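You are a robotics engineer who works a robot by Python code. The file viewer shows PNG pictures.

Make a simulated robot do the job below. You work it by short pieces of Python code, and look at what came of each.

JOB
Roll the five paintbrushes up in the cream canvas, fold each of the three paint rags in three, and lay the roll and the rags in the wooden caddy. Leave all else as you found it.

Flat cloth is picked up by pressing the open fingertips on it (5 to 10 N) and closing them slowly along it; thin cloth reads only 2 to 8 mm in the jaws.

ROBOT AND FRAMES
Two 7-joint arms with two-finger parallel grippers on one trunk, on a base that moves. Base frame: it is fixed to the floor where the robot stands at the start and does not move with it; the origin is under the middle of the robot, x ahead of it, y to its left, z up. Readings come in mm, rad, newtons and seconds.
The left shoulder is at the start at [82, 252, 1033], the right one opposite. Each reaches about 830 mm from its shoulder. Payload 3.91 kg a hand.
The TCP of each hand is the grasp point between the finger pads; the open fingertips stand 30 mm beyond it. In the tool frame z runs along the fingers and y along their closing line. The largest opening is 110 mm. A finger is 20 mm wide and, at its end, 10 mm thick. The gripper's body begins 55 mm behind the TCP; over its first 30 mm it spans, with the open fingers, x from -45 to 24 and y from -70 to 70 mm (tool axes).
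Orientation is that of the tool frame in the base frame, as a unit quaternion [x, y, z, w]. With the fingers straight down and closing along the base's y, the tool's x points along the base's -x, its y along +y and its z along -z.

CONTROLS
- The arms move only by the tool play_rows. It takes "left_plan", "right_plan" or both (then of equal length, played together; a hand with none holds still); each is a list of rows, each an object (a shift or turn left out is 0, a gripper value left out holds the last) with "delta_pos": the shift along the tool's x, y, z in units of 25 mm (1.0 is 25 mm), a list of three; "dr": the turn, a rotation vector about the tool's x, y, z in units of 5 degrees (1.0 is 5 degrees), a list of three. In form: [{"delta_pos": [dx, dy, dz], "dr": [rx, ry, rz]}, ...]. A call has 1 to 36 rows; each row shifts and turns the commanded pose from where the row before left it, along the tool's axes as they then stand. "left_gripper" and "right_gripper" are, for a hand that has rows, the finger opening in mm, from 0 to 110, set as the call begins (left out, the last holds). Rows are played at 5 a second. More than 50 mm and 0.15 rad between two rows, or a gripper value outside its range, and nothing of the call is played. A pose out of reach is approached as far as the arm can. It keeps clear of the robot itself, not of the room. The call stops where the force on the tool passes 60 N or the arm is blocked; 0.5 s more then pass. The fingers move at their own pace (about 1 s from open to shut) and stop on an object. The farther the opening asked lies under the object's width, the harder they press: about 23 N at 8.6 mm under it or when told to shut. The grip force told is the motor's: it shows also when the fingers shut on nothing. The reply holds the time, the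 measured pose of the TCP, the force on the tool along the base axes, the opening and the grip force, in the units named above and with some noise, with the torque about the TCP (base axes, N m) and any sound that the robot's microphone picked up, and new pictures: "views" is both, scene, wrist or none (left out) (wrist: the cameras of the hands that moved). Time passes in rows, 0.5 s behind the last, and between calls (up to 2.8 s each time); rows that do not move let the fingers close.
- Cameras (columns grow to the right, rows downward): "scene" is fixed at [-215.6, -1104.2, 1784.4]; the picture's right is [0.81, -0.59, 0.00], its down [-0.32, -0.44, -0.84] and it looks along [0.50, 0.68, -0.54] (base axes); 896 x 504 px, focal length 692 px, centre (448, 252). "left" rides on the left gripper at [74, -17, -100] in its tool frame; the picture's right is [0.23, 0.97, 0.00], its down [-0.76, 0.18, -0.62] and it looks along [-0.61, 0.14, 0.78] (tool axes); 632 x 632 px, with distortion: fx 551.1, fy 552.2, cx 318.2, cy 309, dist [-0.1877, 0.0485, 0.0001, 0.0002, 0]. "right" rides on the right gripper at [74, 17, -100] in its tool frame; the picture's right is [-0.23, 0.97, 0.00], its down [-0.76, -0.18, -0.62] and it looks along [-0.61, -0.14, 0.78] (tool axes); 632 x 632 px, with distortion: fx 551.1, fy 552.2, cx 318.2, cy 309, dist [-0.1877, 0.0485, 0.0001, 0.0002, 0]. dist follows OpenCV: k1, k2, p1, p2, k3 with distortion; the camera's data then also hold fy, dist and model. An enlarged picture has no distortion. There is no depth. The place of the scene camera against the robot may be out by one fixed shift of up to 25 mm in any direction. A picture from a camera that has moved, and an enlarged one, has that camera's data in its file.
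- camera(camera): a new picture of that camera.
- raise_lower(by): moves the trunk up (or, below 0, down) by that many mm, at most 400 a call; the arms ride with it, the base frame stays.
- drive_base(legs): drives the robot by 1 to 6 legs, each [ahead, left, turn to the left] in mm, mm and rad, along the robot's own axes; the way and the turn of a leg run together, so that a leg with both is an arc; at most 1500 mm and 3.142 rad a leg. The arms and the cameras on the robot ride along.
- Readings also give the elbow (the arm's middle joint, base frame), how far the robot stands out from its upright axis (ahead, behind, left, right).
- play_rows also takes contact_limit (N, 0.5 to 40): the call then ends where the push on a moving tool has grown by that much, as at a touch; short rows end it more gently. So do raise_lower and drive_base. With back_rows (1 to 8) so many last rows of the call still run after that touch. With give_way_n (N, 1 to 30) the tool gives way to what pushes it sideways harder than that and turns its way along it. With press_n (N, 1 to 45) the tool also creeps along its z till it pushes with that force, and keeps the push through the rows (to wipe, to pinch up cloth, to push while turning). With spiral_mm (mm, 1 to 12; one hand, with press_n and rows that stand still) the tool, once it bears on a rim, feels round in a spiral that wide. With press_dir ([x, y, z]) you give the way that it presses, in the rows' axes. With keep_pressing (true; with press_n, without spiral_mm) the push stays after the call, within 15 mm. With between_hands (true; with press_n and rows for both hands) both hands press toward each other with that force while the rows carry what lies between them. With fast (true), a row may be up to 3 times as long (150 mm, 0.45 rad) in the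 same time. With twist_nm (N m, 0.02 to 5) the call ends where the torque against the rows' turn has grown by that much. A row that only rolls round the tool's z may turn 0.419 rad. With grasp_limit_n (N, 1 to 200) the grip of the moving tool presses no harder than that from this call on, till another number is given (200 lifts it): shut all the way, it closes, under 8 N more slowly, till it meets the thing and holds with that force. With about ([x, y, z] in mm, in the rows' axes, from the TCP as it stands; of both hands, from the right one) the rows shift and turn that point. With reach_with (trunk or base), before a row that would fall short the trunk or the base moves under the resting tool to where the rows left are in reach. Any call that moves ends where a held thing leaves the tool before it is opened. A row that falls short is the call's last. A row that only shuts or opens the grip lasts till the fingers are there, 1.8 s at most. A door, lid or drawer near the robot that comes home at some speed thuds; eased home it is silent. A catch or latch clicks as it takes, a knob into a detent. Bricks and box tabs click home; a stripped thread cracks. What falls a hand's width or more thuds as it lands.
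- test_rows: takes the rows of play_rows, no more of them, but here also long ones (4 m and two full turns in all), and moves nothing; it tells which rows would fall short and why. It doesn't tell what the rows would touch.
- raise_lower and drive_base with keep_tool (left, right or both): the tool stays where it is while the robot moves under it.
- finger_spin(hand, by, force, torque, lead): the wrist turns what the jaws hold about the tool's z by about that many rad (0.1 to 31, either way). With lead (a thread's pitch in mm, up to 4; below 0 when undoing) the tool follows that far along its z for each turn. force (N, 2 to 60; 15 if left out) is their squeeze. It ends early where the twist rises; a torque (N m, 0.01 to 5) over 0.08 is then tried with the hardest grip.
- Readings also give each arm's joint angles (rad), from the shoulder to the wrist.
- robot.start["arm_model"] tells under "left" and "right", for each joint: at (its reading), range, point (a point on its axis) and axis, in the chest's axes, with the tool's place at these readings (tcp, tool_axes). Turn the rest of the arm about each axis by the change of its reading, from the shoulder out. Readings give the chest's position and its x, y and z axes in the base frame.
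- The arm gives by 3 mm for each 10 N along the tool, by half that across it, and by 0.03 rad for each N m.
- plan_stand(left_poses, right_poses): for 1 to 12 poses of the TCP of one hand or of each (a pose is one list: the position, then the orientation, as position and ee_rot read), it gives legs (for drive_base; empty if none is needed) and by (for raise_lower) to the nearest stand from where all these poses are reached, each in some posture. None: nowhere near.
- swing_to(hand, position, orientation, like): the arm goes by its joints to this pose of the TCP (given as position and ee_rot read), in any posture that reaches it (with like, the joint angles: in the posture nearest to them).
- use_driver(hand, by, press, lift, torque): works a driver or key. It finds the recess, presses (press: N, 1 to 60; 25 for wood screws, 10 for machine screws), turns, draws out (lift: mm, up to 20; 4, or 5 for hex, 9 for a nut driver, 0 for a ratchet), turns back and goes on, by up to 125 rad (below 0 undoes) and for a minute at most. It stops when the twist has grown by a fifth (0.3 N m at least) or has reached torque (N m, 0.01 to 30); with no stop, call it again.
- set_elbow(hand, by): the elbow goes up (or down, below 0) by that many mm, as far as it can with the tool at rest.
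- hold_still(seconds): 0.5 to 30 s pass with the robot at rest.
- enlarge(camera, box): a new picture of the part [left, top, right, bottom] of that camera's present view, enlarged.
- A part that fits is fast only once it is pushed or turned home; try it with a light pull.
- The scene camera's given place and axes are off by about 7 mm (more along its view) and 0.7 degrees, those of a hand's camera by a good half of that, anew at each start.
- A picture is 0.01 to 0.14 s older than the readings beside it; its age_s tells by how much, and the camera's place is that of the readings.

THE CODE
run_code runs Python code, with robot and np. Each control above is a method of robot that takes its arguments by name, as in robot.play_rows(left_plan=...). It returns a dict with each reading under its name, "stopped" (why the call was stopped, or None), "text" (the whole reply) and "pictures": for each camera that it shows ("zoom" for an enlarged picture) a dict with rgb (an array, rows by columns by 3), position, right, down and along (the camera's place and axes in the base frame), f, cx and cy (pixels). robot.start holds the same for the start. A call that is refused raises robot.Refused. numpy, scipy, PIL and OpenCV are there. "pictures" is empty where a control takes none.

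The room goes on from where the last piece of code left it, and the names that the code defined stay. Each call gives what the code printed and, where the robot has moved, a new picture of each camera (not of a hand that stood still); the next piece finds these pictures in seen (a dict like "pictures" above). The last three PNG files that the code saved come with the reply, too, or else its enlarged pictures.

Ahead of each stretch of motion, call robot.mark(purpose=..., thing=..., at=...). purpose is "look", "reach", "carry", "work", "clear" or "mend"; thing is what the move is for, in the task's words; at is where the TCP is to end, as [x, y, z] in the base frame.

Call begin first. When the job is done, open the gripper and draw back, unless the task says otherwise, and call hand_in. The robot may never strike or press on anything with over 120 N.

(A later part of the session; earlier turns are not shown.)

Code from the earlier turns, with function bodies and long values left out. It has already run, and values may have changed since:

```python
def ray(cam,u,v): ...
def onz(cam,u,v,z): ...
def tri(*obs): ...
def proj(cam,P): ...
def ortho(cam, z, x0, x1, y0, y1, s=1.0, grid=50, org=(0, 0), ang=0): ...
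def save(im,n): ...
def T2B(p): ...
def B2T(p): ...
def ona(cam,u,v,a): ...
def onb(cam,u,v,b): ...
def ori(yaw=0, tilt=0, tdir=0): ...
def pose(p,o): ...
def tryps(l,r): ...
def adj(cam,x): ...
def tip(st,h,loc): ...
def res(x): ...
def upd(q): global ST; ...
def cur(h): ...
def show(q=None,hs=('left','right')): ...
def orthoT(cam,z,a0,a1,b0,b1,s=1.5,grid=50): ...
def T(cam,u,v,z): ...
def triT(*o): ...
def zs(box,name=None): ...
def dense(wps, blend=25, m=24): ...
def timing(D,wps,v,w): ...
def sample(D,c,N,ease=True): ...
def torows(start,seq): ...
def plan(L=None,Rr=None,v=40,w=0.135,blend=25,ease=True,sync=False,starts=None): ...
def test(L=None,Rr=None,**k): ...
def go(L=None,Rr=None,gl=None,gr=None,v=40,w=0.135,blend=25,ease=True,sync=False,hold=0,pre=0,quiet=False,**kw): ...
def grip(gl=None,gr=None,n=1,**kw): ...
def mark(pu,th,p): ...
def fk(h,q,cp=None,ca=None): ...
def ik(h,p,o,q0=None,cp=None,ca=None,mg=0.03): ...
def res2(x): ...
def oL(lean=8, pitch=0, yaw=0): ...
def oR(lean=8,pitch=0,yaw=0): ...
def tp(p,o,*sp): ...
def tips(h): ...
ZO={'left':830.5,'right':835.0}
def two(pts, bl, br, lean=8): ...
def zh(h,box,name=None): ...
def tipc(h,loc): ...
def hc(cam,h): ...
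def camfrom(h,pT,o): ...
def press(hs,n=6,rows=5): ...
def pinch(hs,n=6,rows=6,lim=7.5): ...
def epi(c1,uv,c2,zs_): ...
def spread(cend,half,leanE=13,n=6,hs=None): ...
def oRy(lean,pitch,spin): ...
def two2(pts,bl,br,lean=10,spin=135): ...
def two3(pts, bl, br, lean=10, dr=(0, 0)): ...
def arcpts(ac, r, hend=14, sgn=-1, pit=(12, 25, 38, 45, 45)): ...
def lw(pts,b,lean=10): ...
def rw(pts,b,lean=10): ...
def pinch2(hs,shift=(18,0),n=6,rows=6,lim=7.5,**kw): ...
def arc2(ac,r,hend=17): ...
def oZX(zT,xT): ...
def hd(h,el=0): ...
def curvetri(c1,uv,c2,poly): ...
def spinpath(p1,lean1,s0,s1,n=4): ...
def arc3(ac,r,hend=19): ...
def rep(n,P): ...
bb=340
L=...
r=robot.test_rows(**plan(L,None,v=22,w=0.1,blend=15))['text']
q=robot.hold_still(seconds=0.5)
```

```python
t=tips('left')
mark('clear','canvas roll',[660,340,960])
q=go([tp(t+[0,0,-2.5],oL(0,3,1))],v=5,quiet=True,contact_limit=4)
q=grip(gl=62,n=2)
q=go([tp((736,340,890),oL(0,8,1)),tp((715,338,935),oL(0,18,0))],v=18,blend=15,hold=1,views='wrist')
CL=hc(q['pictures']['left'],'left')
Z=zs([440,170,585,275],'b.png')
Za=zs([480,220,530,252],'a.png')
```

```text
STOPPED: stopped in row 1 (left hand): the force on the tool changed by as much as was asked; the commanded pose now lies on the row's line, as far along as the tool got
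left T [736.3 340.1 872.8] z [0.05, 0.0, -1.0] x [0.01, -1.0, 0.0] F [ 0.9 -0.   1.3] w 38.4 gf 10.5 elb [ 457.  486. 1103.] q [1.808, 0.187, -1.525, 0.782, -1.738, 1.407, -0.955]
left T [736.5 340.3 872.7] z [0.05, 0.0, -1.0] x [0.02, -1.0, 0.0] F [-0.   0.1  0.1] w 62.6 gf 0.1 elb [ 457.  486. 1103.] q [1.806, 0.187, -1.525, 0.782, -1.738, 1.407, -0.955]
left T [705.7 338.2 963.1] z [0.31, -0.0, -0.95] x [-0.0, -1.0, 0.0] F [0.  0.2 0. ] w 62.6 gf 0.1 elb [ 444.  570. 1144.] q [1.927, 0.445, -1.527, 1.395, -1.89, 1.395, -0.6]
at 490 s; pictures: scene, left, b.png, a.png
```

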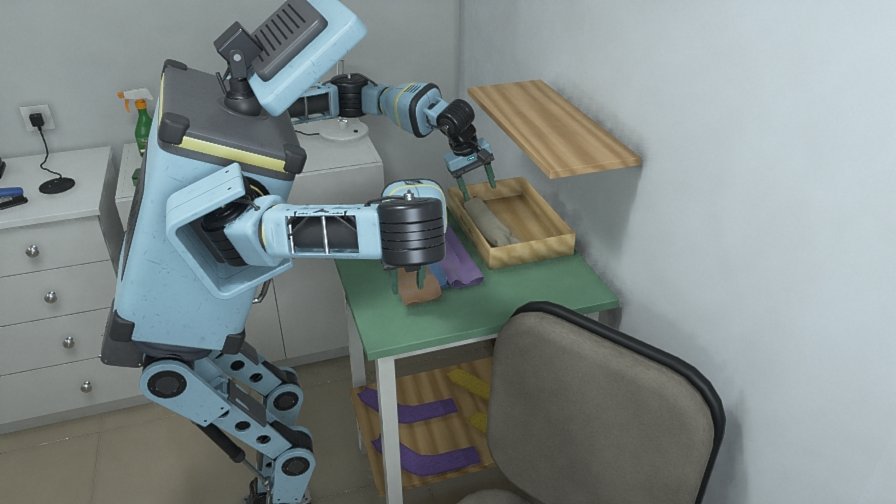

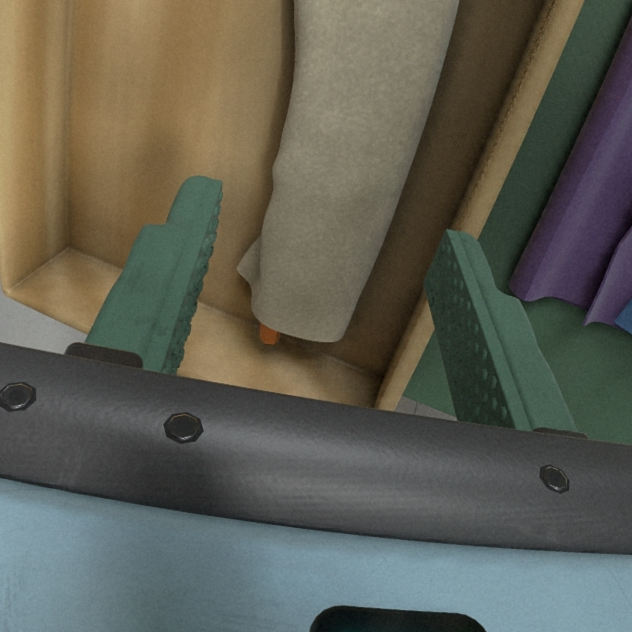

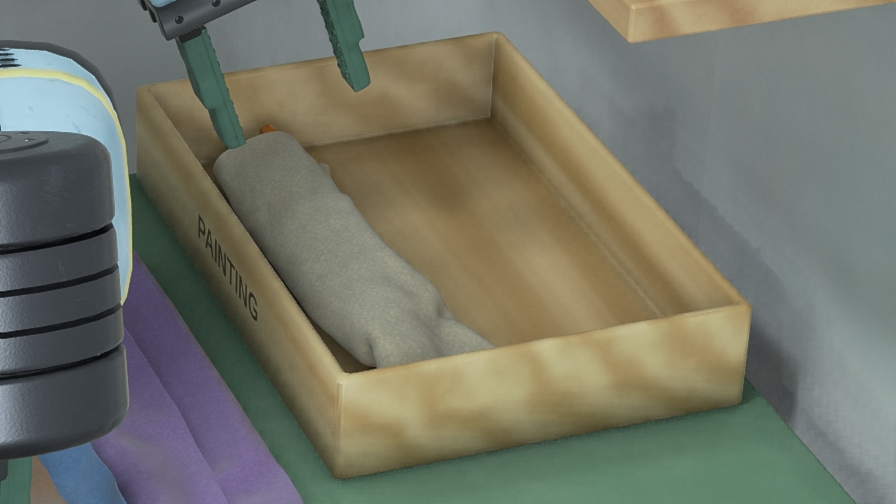

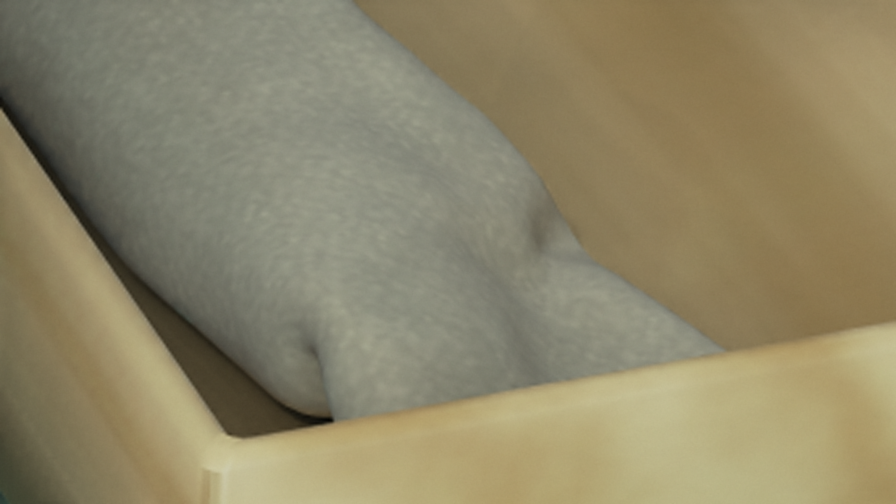

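```python
print(cur('left')[0], cur('right')[0], tips('left'), tips('right'))
```

```text
[705.7  338.19 963.1 ] [439.84  41.09 934.7 ] [715.04 338.16 934.59] [439.81  45.24 904.99]
at 490 s; pictures: none, as the robot has not moved
```

```python
cS=zs([360,210,500,320],'s1.png')
cC=zs([440,170,585,275],'s2.png')
p=robot.camera(camera='right')['pictures']['right'];save(p['rgb'],'r.png');cR=hc(p,'right')
p=robot.camera(camera='left')['pictures']['left'];save(p['rgb'],'l.png');cL=hc(p,'left')
p=robot.camera(camera='scene')['pictures']['scene'];save(p['rgb'],'sc.png')
```

```text
at 490 s; pictures: r.png, l.png, sc.png
```

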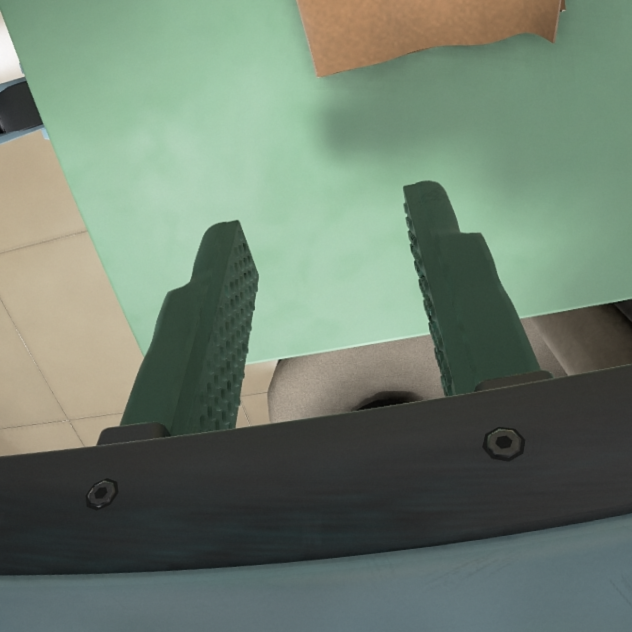

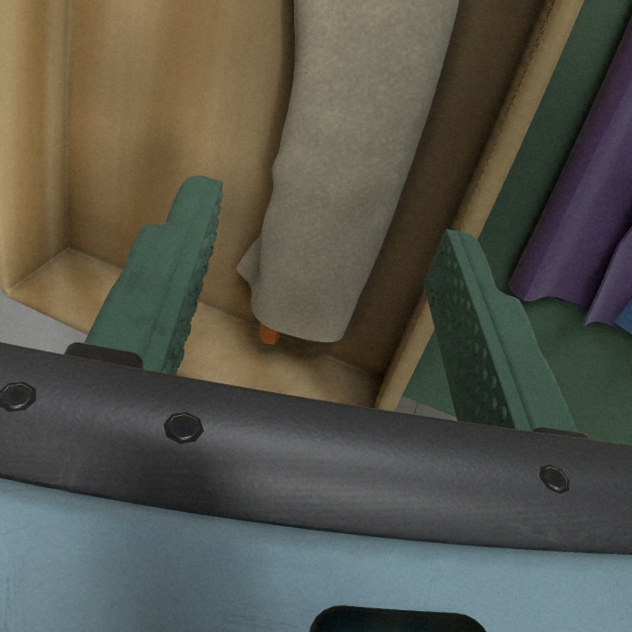

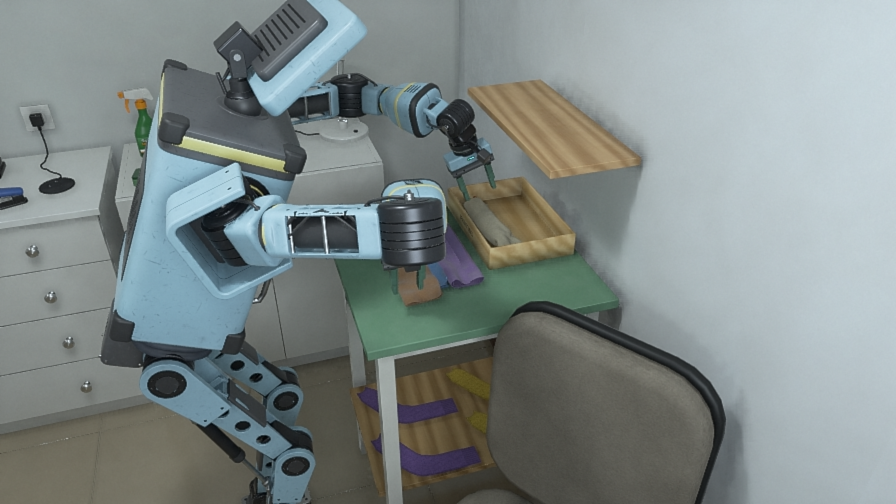

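View /tmp/s1.png

```text
The path /tmp/s1.png does not exist. Please provide a valid path.
```

```python
import os
print(os.getcwd())
cS=zs([360,210,500,320],'s1.png')
cC=zs([440,170,585,275],'s2.png')
for uv in [(317,76),(297,0),(556,42),(560,0),(430,46)]:
    print(uv,T(cR,*uv,838))
```

```text
/workdir/runs/start0
(317, 76) [442.   78.3 838. ]
(297, 0) [441.2 105.  838. ]
(556, 42) [528.  74. 838.]
(560, 0) [530.7  88.1 838. ]
(430, 46) [483.1  80.3 838. ]
at 490 s; pictures: s1.png, s2.png
```

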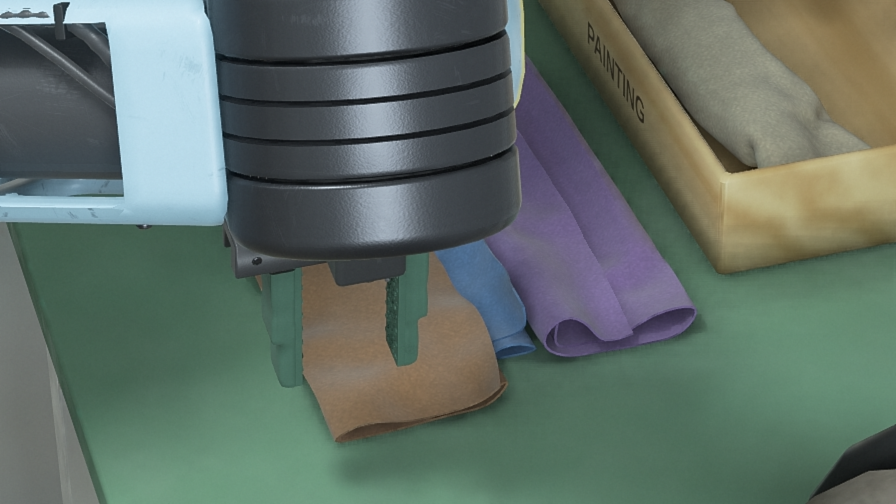

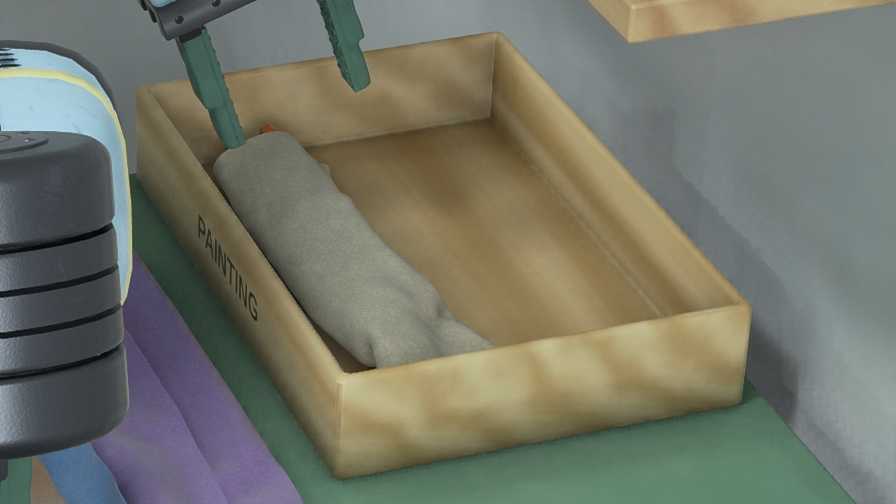

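```python
oLg=oL(8,5);oRg=oR(8,5)
L=[tp((600,322,930),oL(4,12)),tp((470,302,885),oLg),tp((457,301,ZO['left']+24),oLg)]
Rr=[tp((450,85,890),oRg),tp((457,101,ZO['right']+24),oRg)]
print(robot.test_rows(**plan(L,Rr,sync=True))['text'][:300])
mark('reach','brown paint rag',(455,301,ZO['left']+33))
q=go(L,Rr,gl=44,gr=44,sync=True,views='wrist')
cL=hc(q['pictures']['left'],'left');cR=hc(q['pictures']['right'],'right')
```

```text
every row is in reach
left T [453.7 304.3 885.1] z [0.08, -0.14, -0.99] x [-0.01, -0.99, 0.14] F [0.1 0.  0.1] w 44.5 gf 0.0 elb [ 399.  636. 1088.] q [1.717, 0.668, -1.585, 2.203, -1.929, 1.405, -0.033]
right T [455.1  97.3 889.4] z [0.09, 0.14, -0.99] x [-0.01, 0.99, 0.14] F [ 0.3 -0.5 -0.1] w 43.5 gf 0.1 elb [ 424. -203. 1219.] q [2.232, 0.552, -2.135, 2.213, -1.785, 0.97, 0.11]
at 492 s; pictures: scene, right, left
```

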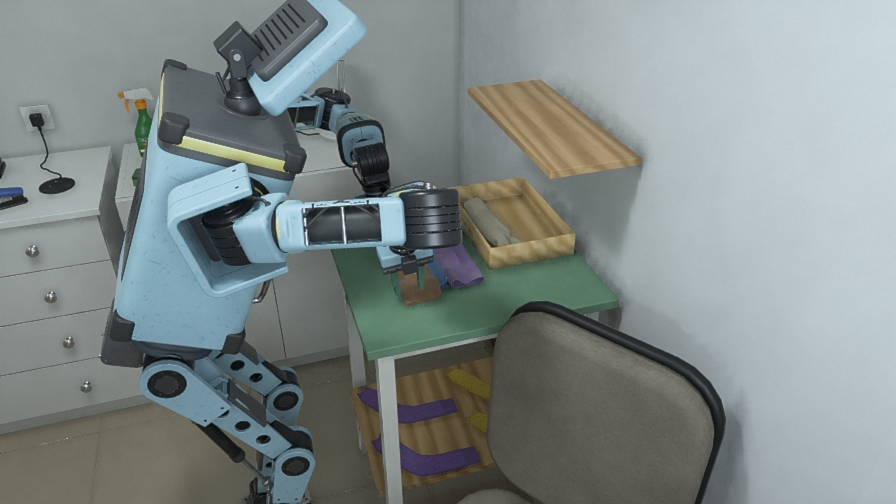

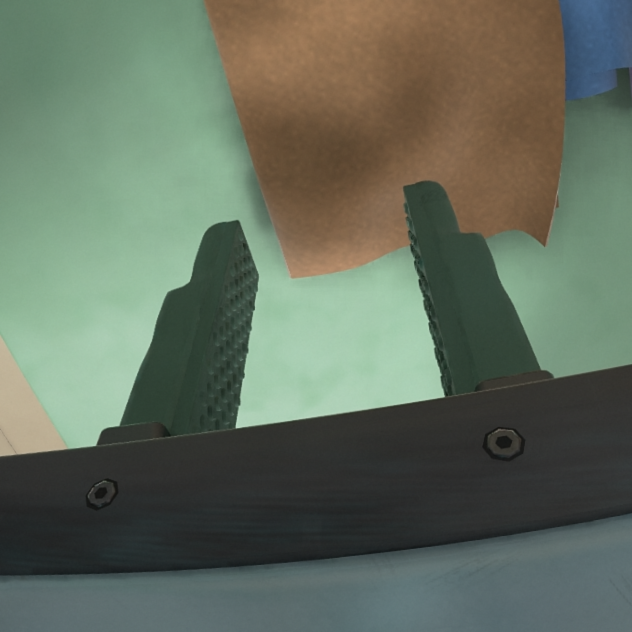

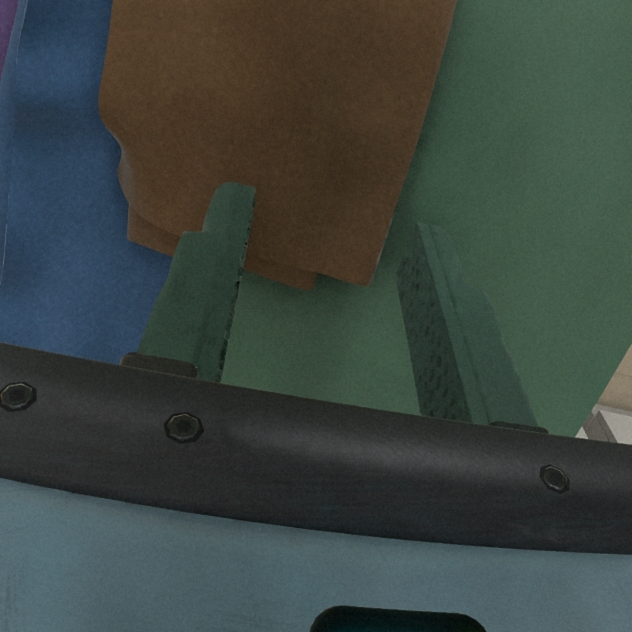

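```python
for z in (835,840):
    print('R',[T(cR,*uv,z+2) for uv in [(291,277),(250,160),(206,0),(546,245),(564,100),(410,246)]])
    print('L',[T(cL,*uv,z-3) for uv in [(372,285),(410,160),(457,0),(312,290),(317,272),(129,240),(100,110)]])
print(tips('left'),tips('right'))
c1=zh('left',[80,100,440,330],'l.png');c2=zh('right',[220,120,600,330],'r.png')
```

```text
R [array([442.4,  80.5, 837. ]), array([440.2, 120.9, 837. ]), array([440.7, 166.8, 837. ]), array([528.2,  71. , 837. ]), array([536.6, 118. , 837. ]), array([482.3,  81.7, 837. ])]
L [array([436.7, 323.5, 832. ]), array([436.6, 280.4, 832. ]), array([436.6, 234. , 832. ]), array([455.6, 330.3, 832. ]), array([455.4, 323.4, 832. ]), array([518.8, 327. , 832. ]), array([531.3, 286.1, 832. ])]
R [array([443. ,  82.8, 842. ]), array([440.9, 122. , 842. ]), array([441.3, 166.5, 842. ]), array([526.1,  73.6, 842. ]), array([534.2, 119.2, 842. ]), array([481.7,  84. , 842. ])]
L [array([437.5, 321.1, 837. ]), array([437.4, 279.3, 837. ]), array([437.4, 234.3, 837. ]), array([455.8, 327.7, 837. ]), array([455.6, 321. , 837. ]), array([517.1, 324.5, 837. ]), array([529.2, 284.8, 837. ])]
[456.06 300.1  855.5 ] [457.76 101.48 859.81]
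at 492 s; pictures: l.png, r.png
```

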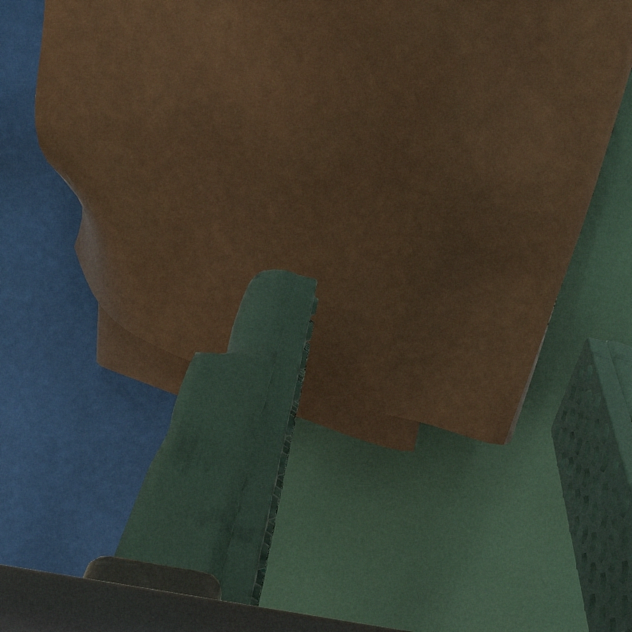

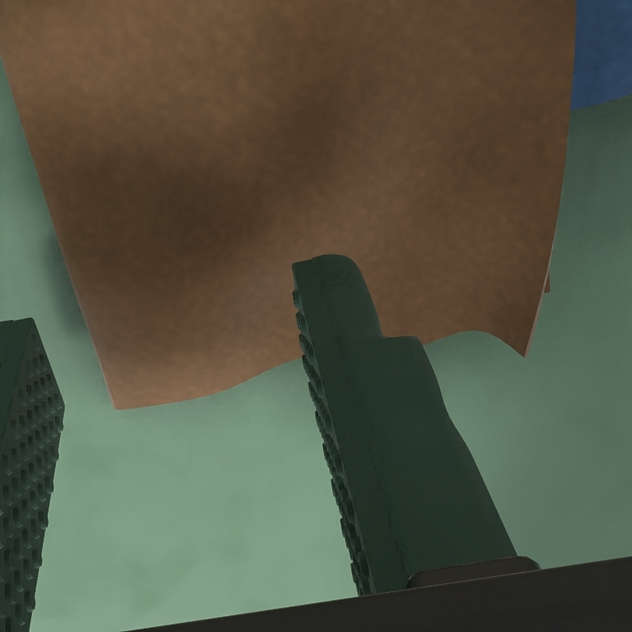

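```python
L=[tp((455.5,301,ZO['left']+4),oLg)];Rr=[tp((458.5,101,ZO['right']+4),oRg)]
go(L,Rr,sync=True,v=15)
press(['left','right'],6,3)
q=pinch2(['left','right'],shift=(16,0),views='wrist')
```

```text
left T [453.8 305.  864.3] z [0.09, -0.14, -0.99] x [-0.01, -0.99, 0.14] F [-0.2  0.2  0.1] w 44.5 gf 0.1 elb [ 396.  636. 1076.] q [1.679, 0.668, -1.613, 2.187, -1.993, 1.381, -0.031]
right T [455.1  96.8 868.5] z [0.08, 0.14, -0.99] x [-0.01, 0.99, 0.14] F [ 0.3 -0.3  0. ] w 43.5 gf 0.0 elb [ 428. -201. 1204.] q [2.182, 0.545, -2.152, 2.187, -1.831, 0.951, 0.113]
left T [453.7 305.3 862. ] z [0.09, -0.14, -0.99] x [-0.01, -0.99, 0.14] F [-0.6  3.   6.5] w 44.5 gf 0.0 elb [ 396.  636. 1075.] q [1.676, 0.663, -1.614, 2.18, -1.995, 1.381, -0.037]
right T [455.1  96.8 866.1] z [0.08, 0.14, -0.99] x [-0.01, 0.99, 0.14] F [ 0.5 -1.8  6. ] w 43.5 gf 0.1 elb [ 428. -201. 1201.] q [2.173, 0.543, -2.155, 2.182, -1.84, 0.949, 0.113]
[array([456.3, 301.2, 832.4]), array([457.6, 101. , 836.5])]
left T [470.2 304.1 862.1] z [0.09, -0.14, -0.99] x [-0.01, -0.99, 0.14] F [-0.9 -0.3  4.3] w 8.8 gf 10.0 elb [ 398.  633. 1076.] q [1.679, 0.656, -1.604, 2.129, -1.981, 1.367, -0.082]
right T [471.7  97.6 866.2] z [0.09, 0.14, -0.99] x [-0.01, 0.99, 0.14] F [ 0.  -0.1  7. ] w 5.4 gf 9.4 elb [ 428. -199. 1200.] q [2.169, 0.541, -2.142, 2.129, -1.808, 0.944, 0.059]
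[array([473. , 299.9, 832.5]), array([474.4, 101.8, 836.6])]
at 498 s; pictures: scene, right, left
```

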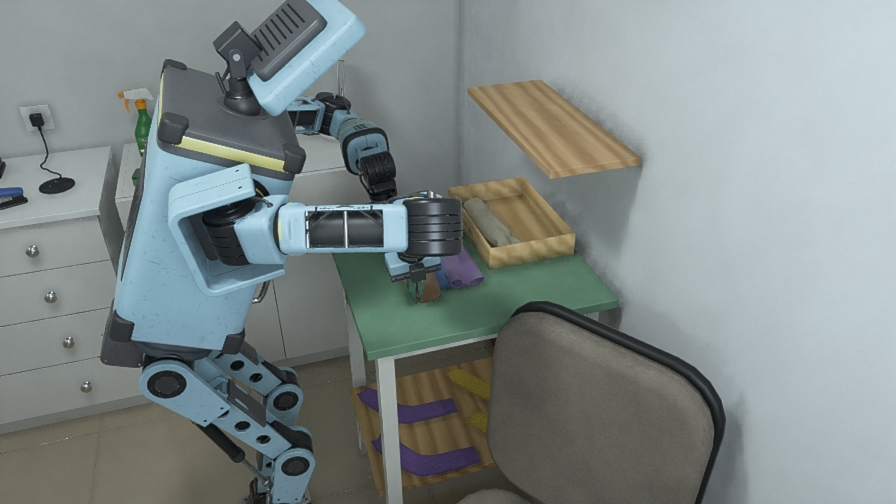

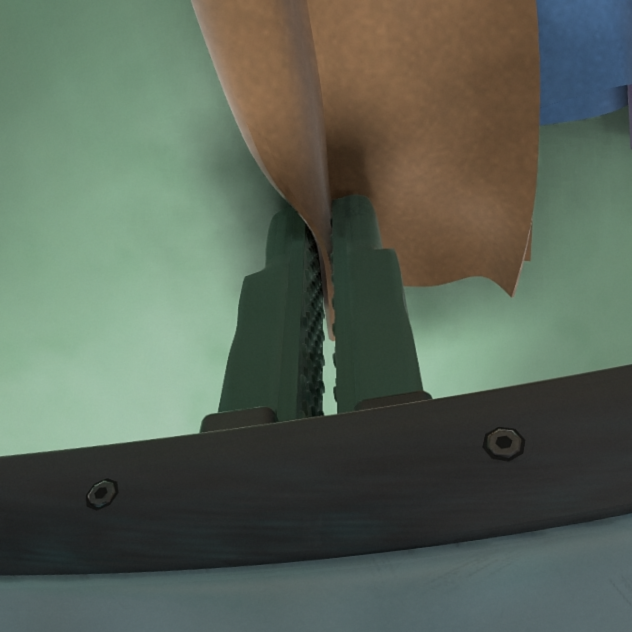

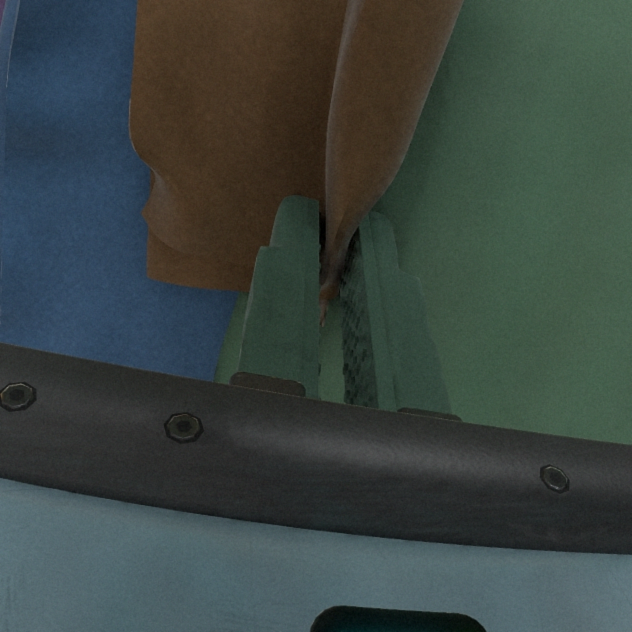

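```python
c1=zh('left',[220,140,440,360],'l.png');c2=zh('right',[220,150,440,370],'r.png')
cS=zs([385,255,465,315],'s1.png')
```

```text
at 498 s; pictures: l.png, r.png, s1.png
```

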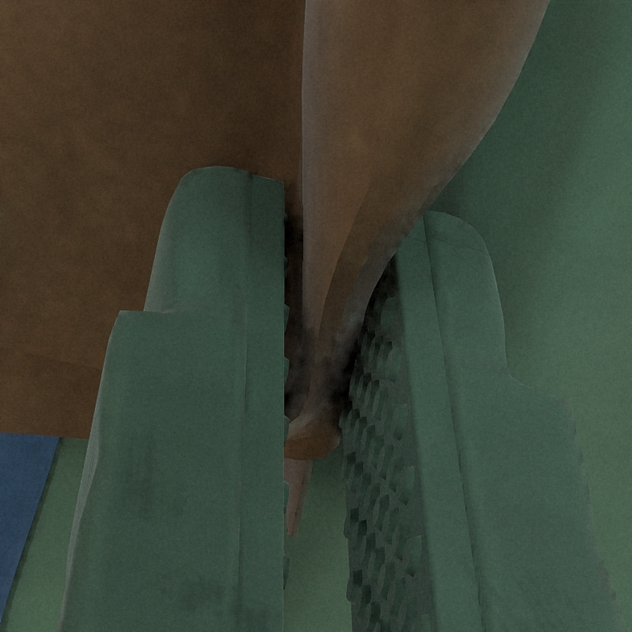

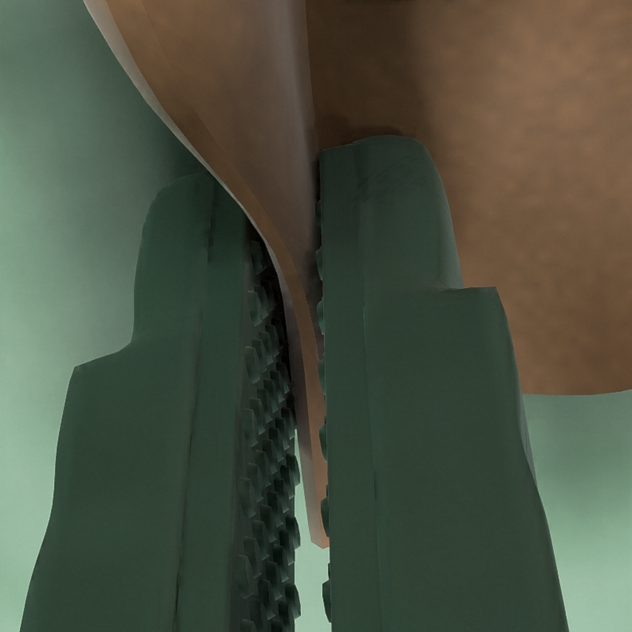

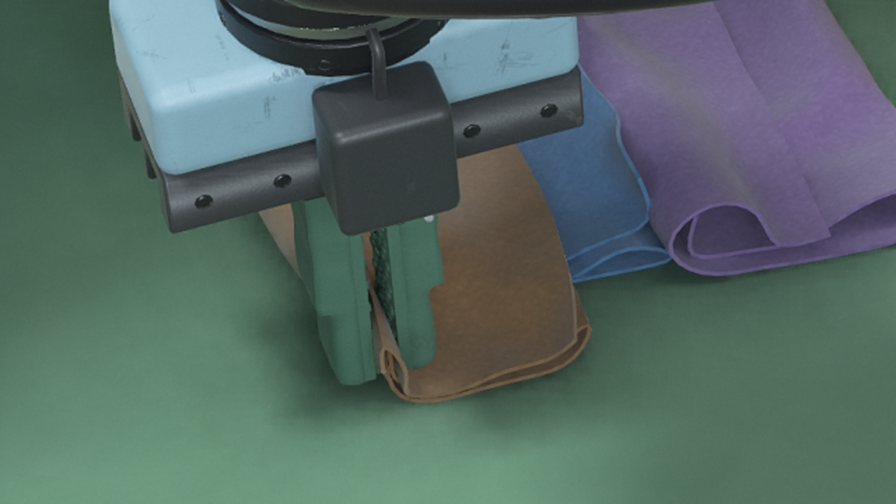

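```python
def two(pts,bl,br,lean=8):
    # pts: (a, h above ZO, pitch, db)
    L=[tp((p[0],bl+p[3],ZO['left']+p[1]),oL(lean,p[2])) for p in pts]
    Rr=[tp((p[0],br+p[3],ZO['right']+p[1]),oR(lean,p[2])) for p in pts]
    return L,Rr
pts=[(482,30,10,0),(510,80,20,5),(620,135,32,70),(740,135,38,115),(818,92,38,118)]
L,Rr=two(pts,301,101)
t=robot.test_rows(**plan(L,Rr,sync=True,v=28))['text'];print(t[:400])
if 'every row' in t:
    mark('carry','brown paint rag',(795,419,ZO['left']+42))
    grip(0,0,2,grasp_limit_n=20)
    q=go(L,Rr,sync=True,v=28,blend=40,views='wrist')
    cS=zs([440,170,585,275],'s2.png')
```

```text
every row is in reach
left T [470.1 304.2 862. ] z [0.09, -0.14, -0.99] x [-0.01, -0.99, 0.14] F [-0.6 -1.6  4.6] w 4.4 gf 23.2 elb [ 398.  633. 1076.] q [1.679, 0.656, -1.604, 2.129, -1.981, 1.368, -0.082]
right T [471.7  97.4 866.3] z [0.09, 0.14, -0.99] x [-0.02, 0.99, 0.14] F [-0.1  0.6  4.1] w 4.4 gf 22.6 elb [ 428. -199. 1200.] q [2.169, 0.541, -2.143, 2.135, -1.817, 0.944, 0.063]
left T [799.9 423.  943.2] z [0.6, -0.14, -0.79] x [-0.09, -0.99, 0.11] F [ 0.3 -4.1 -0.1] w 4.4 gf 22.4 elb [ 422.  609. 1114.] q [1.815, 0.572, -1.484, 1.22, -2.026, 0.913, -0.862]
right T [799.5 216.8 945.6] z [0.6, 0.14, -0.79] x [-0.09, 0.99, 0.11] F [-0.7  4.2 -0.1] w 4.4 gf 22.9 elb [ 463.  -13. 1166.] q [2.035, -0.028, -1.963, 0.855, -1.785, 0.799, -0.515]
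at 502 s; pictures: scene, right, left, s2.png
```

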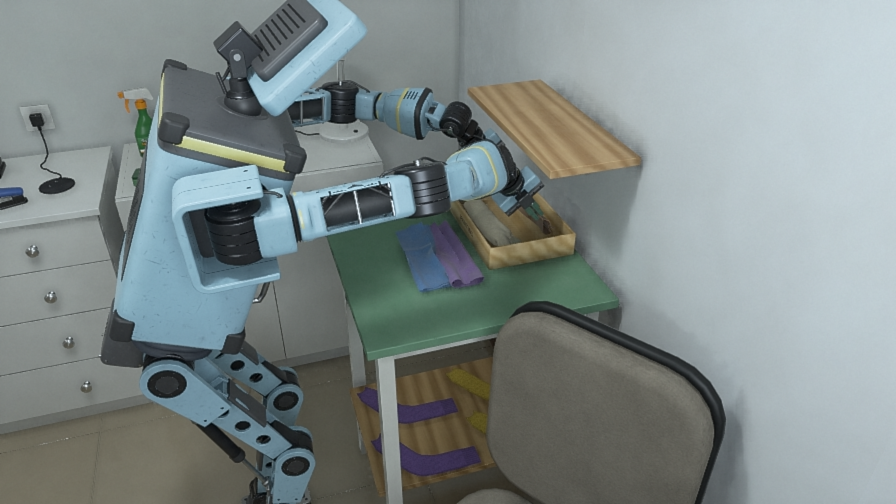

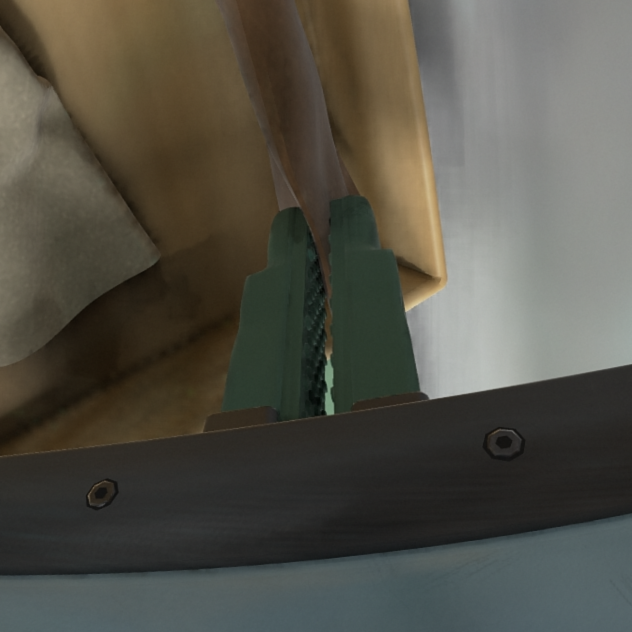

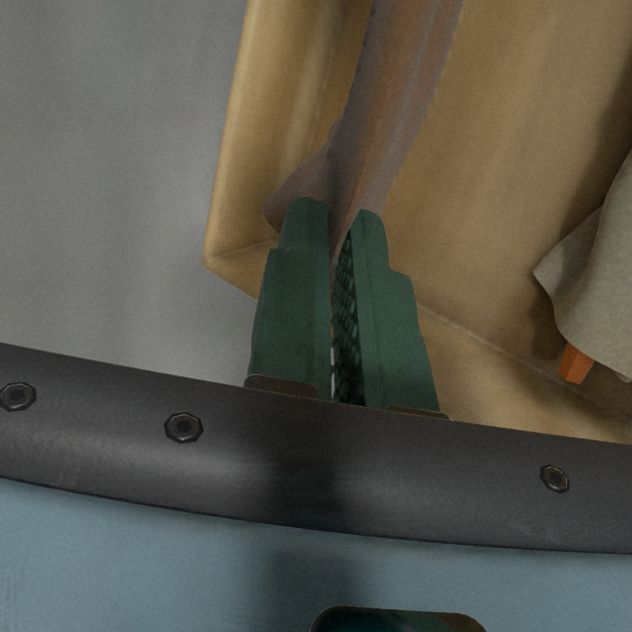

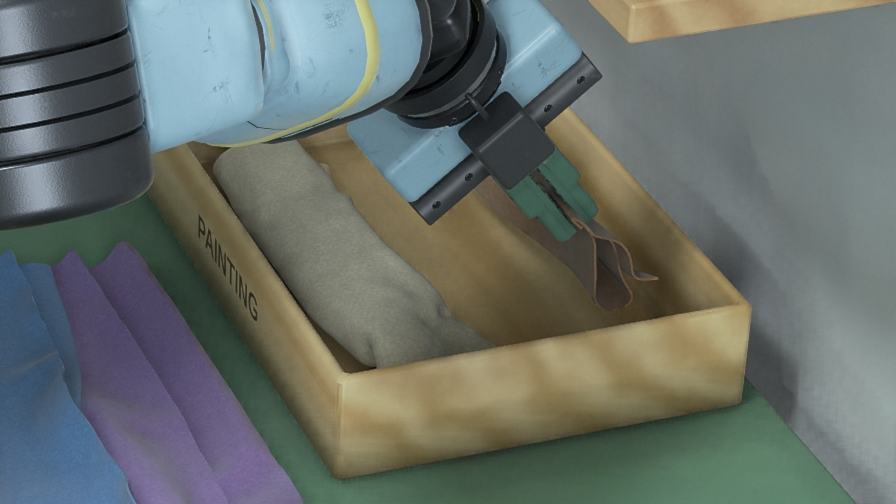

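```python
for uv in [(612,308),(657,278),(580,224),(632,295)]:
    print(uv,onb(cS,*uv,197))
print(tips('left'),tips('right'))
for uv,z in [((750,302),890),((343,376),890),((497,33),890),((139,88),890)]:
    print(uv,T(cS,*uv,z))
```

```text
(612, 308) [833.86 197.   881.53]
(657, 278) [857.6 197.  895. ]
(580, 224) [811.48 197.   934.49]
(632, 295) [844.43 197.   887.32]
[818.03 418.72 919.64] [817.54 221.1  922.05]
(750, 302) [896.3 169.  890. ]
(343, 376) [675.3 165.7 890. ]
(497, 33) [893.9 484.2 890. ]
(139, 88) [674.4 480.8 890. ]
at 502 s; pictures: none, as the robot has not moved
```

```python
pts=[(842,55,40,0),(839,41,38,0),(827,27,34,0),(816,18,30,0)]
L,Rr=two(pts,418,222)
t=robot.test_rows(**plan(L,Rr,sync=True,v=12))['text'];print(t[:400])
if 'every row' in t:
    mark('carry','brown paint rag',(801,422,ZO['left']+44))
    q=go(L,Rr,sync=True,v=12,blend=12,views='wrist',contact_limit=8)
    cS=zs([490,195,585,270],'s2.png');print(tips('left'),tips('right'))
```

```text
every row is in reach
left T [801.9 422.6 875.5] z [0.5, -0.14, -0.85] x [-0.07, -0.99, 0.12] F [-0.2 -3.9  1.8] w 4.4 gf 23.2 elb [ 431.  578. 1087.] q [1.735, 0.471, -1.482, 1.009, -1.925, 0.901, -0.993]
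right T [801.1 216.5 880.2] z [0.5, 0.14, -0.86] x [-0.07, 0.99, 0.12] F [0.2 4.3 0. ] w 4.4 gf 23.4 elb [ 450.   33. 1112.] q [1.861, -0.164, -1.874, 0.485, -1.639, 0.833, -0.831]
[816.93 418.37 849.89] [816.01 220.66 854.48]
at 506 s; pictures: scene, right, left, s2.png
```

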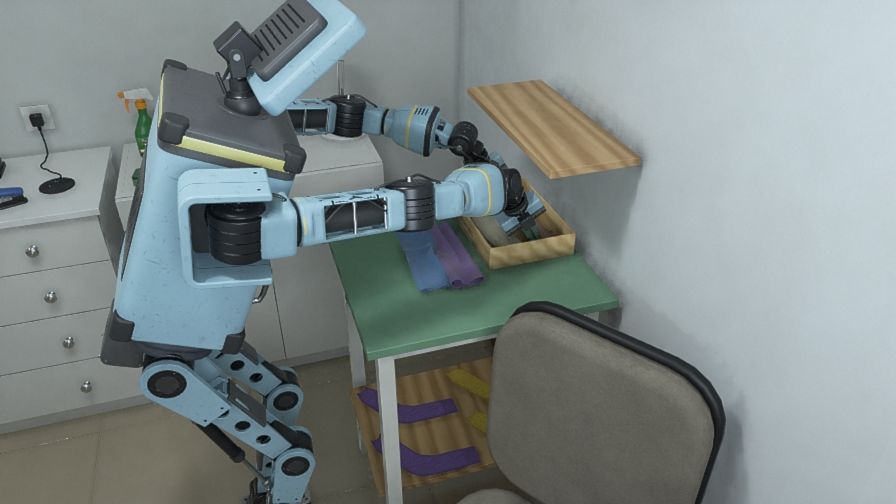

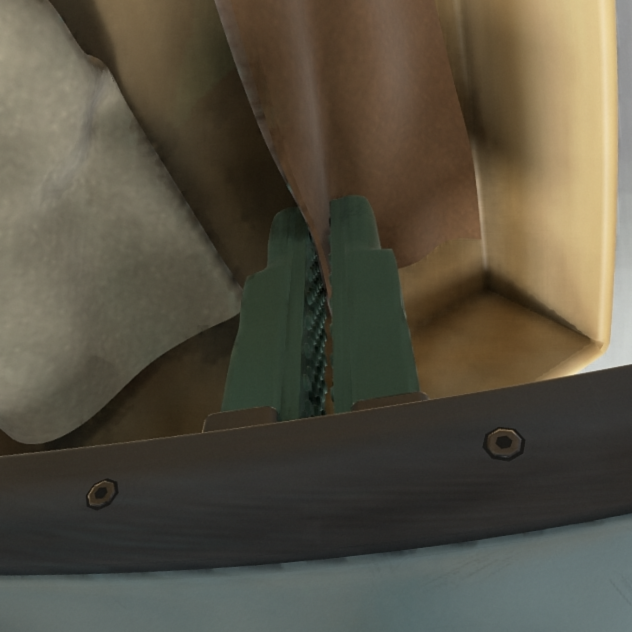

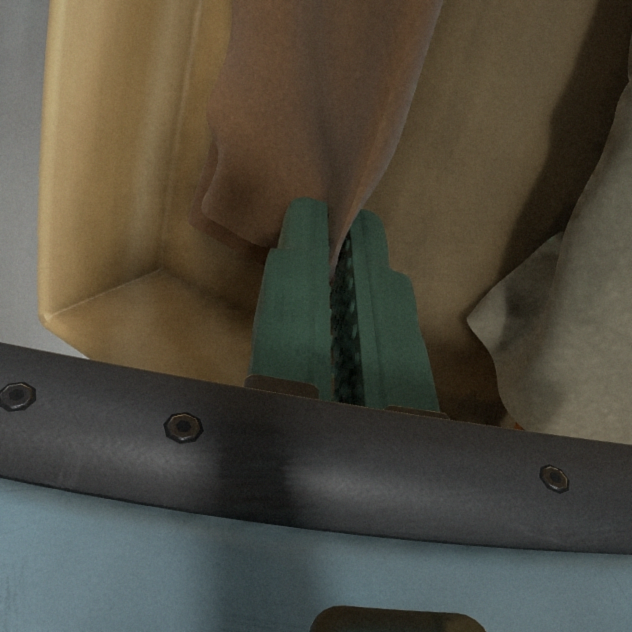

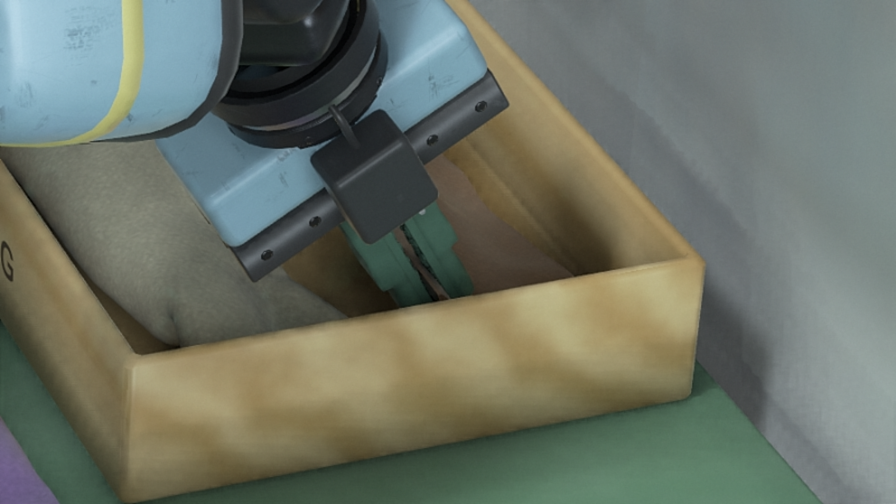

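```python
pts=[(814,20,30,0),(802,24,30,0),(782,48,28,0),(765,85,24,0)]
L,Rr=two(pts,419,220)
t=robot.test_rows(**plan(L,Rr,sync=True,v=14))['text'];print(t[:400])
if 'every row' in t:
    mark('clear','brown paint rag',(753,423,ZO['left']+112))
    q=go(L,Rr,gl=18,gr=18,pre=2,sync=True,v=14,blend=10,views='wrist')
    cS=zs([490,180,585,270],'s2.png');print(tips('left'),tips('right'))
```

```text
every row is in reach
left T [752.4 423.7 939.9] z [0.4, -0.13, -0.91] x [-0.05, -0.99, 0.12] F [ 0.2 -0.   0. ] w 18.4 gf 0.0 elb [ 418.  618. 1122.] q [1.836, 0.604, -1.464, 1.292, -1.866, 1.143, -0.88]
right T [754.1 214.2 946.5] z [0.41, 0.14, -0.9] x [-0.05, 0.99, 0.12] F [0.4 0.  0.1] w 18.4 gf 0.1 elb [ 464.  -29. 1174.] q [2.051, 0.023, -1.869, 0.944, -1.623, 1.007, -0.599]
[764.51 419.73 912.73] [766.23 218.27 919.37]
at 510 s; pictures: scene, right, left, s2.png
```

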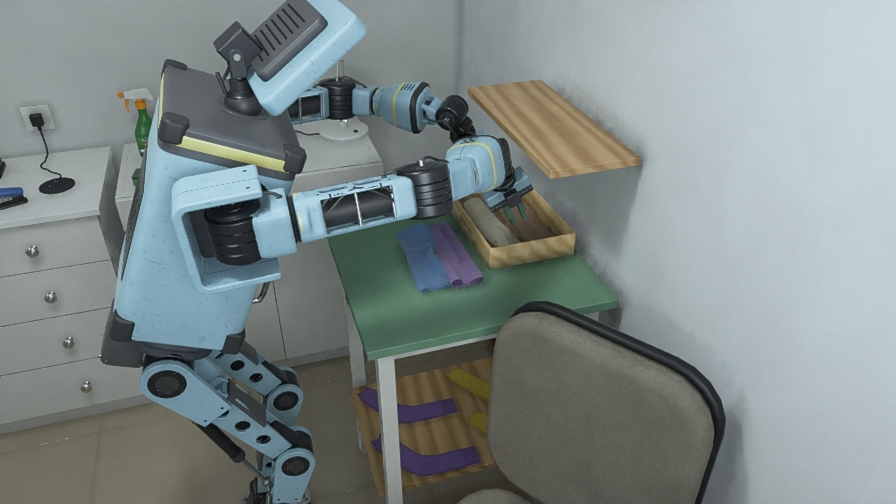

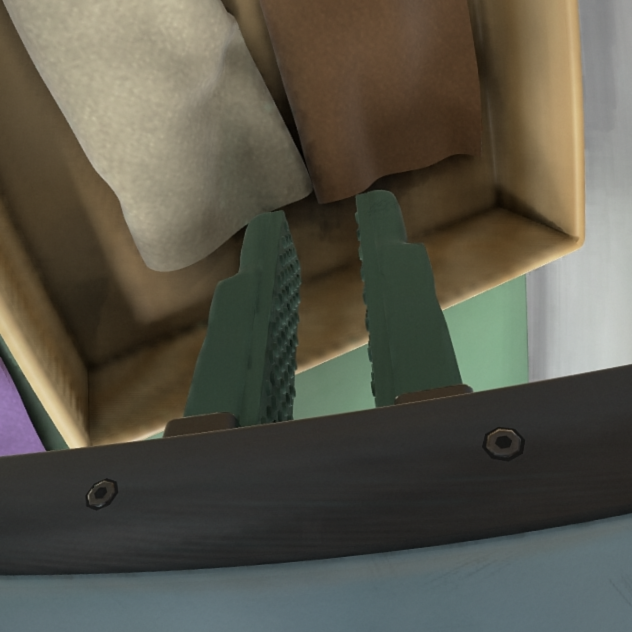

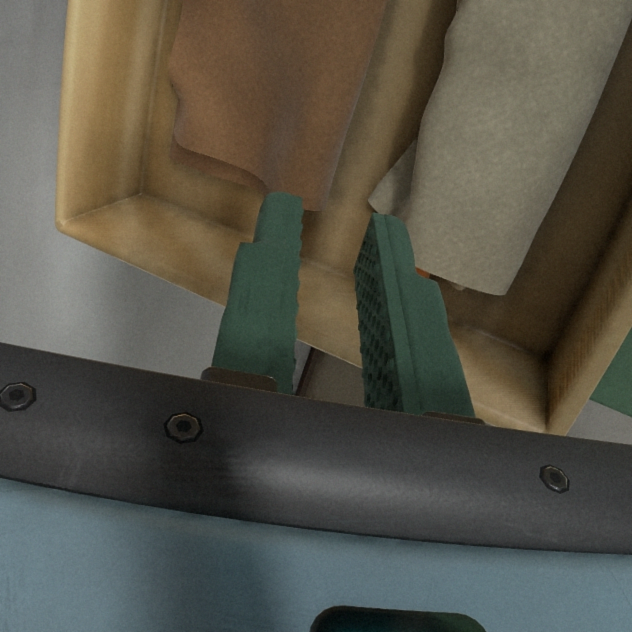

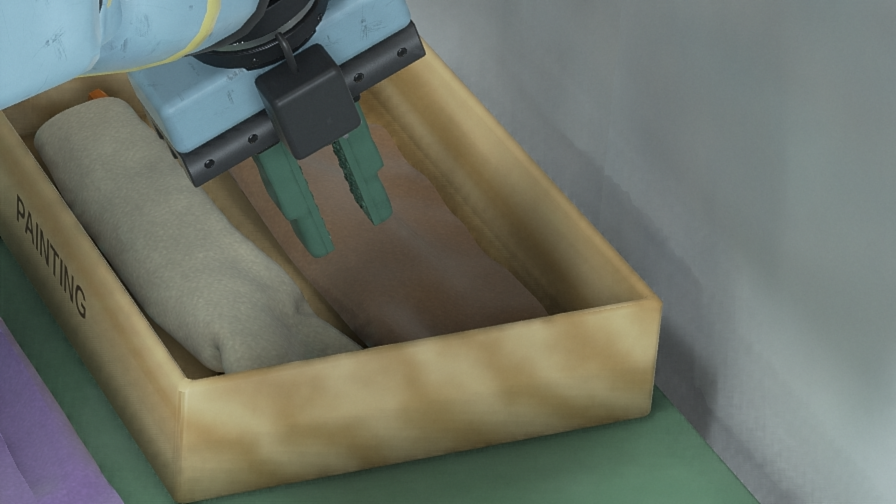

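```python
cL=hc(q['pictures']['left'],'left');cR=hc(q['pictures']['right'],'right')
print('brown R',[T(cR,*uv,848) for uv in [(319,203),(258,0),(474,155),(468,0)]])
print('brown L',[T(cL,*uv,843) for uv in [(322,210),(386,0),(176,145),(183,0)]])
cS=zs([385,212,495,302],'s1.png')
c1=zh('left',[380,200,540,330],'l.png')
```

```text
brown R [array([788.4, 201.1, 848. ]), array([784.8, 280.9, 848. ]), array([864.8, 198.2, 848. ]), array([872. , 263.7, 848. ])]
brown L [array([790.3, 440.3, 843. ]), array([786.2, 357.2, 843. ]), array([863.7, 434.5, 843. ]), array([870.1, 373.9, 843. ])]
at 510 s; pictures: s1.png, l.png
```

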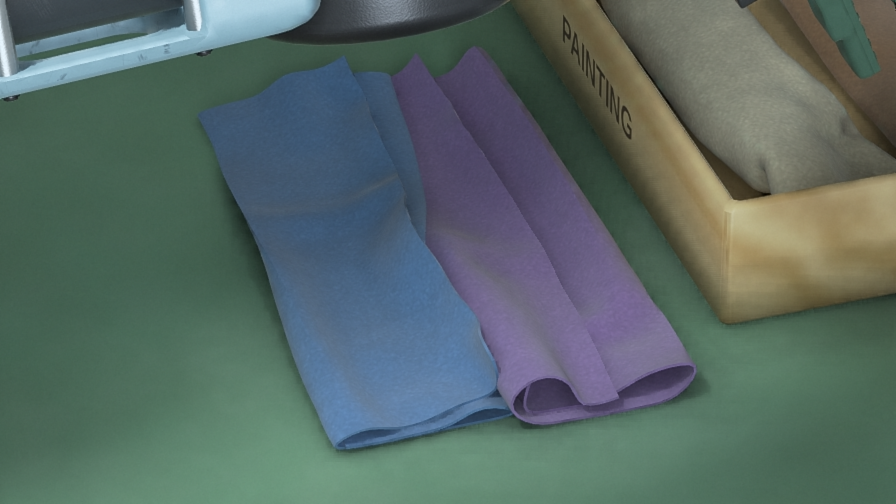

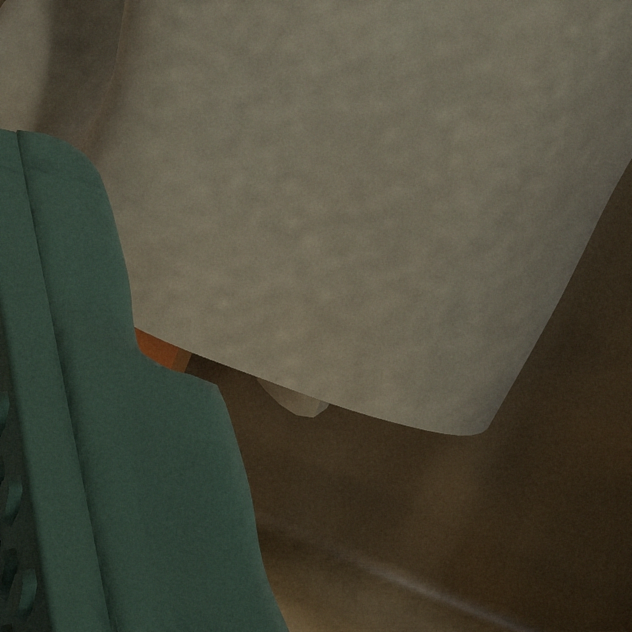

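```python
for uv in [(335,444),(310,400),(280,320),(255,240),(228,180),(199,116),(512,412),(498,385),(427,240),(390,75),(345,58)]:
    print(uv,T(cS,*uv,838),T(cS,*uv,843))
```

```text
(335, 444) [489.8 121.2 838. ] [487.9 114.6 843. ]
(310, 400) [488.5 153.5 838. ] [486.7 146.7 843. ]
(280, 320) [492.4 213.1 838. ] [490.5 206.  843. ]
(255, 240) [498.5 275.8 838. ] [496.6 268.3 843. ]
(228, 180) [499.9 326.5 838. ] [498.  318.8 843. ]
(199, 116) [501.4 383.5 838. ] [499.5 375.5 843. ]
(512, 412) [564.6 120.7 838. ] [562.3 114.1 843. ]
(498, 385) [565.1 140.5 838. ] [562.8 133.8 843. ]
(427, 240) [569.8 253.4 838. ] [567.5 246.  843. ]
(390, 75) [595.2 392.5 838. ] [592.8 384.5 843. ]
(345, 58) [579.6 413.8 838. ] [577.3 405.6 843. ]
at 510 s; pictures: none, as the robot has not moved
```

```python
oLg=oL(8,5,-3);oRg=oR(8,5,-3)
L=[tp((660,395,930),oL(8,16)),tp((535,358,895),oLg),tp((517,355,ZO['left']+27),oLg)]
Rr=[tp((660,192,935),oR(8,16)),tp((523,153,900),oRg),tp((505,150,ZO['right']+27),oRg)]
t=robot.test_rows(**plan(L,Rr,sync=True))['text'];print(t[:300])
if 'every row' in t:
    mark('reach','blue paint rag',(514,359,ZO['left']+33))
    q=go(L,Rr,gl=44,gr=44,sync=True,blend=40,views='wrist')
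    cL=hc(q['pictures']['left'],'left');cR=hc(q['pictures']['right'],'right')
    print(tips('left'),tips('right'))
```

```text
every row is in reach
left T [513.8 359.6 888.8] z [0.08, -0.14, -0.99] x [-0.06, -0.99, 0.14] F [-0.  -0.3  0.2] w 44.2 gf 0.0 elb [ 377.  670. 1099.] q [1.737, 0.794, -1.538, 2.051, -1.831, 1.356, -0.367]
right T [501.8 146.9 893.4] z [0.09, 0.13, -0.99] x [0.04, 0.99, 0.13] F [ 0.3 -0.   0.1] w 44.2 gf 0.1 elb [ 445. -162. 1193.] q [2.129, 0.426, -1.981, 1.984, -1.7, 1.068, 0.063]
[516.09 355.26 859.21] [504.61 150.72 863.78]
at 512 s; pictures: scene, right, left
```

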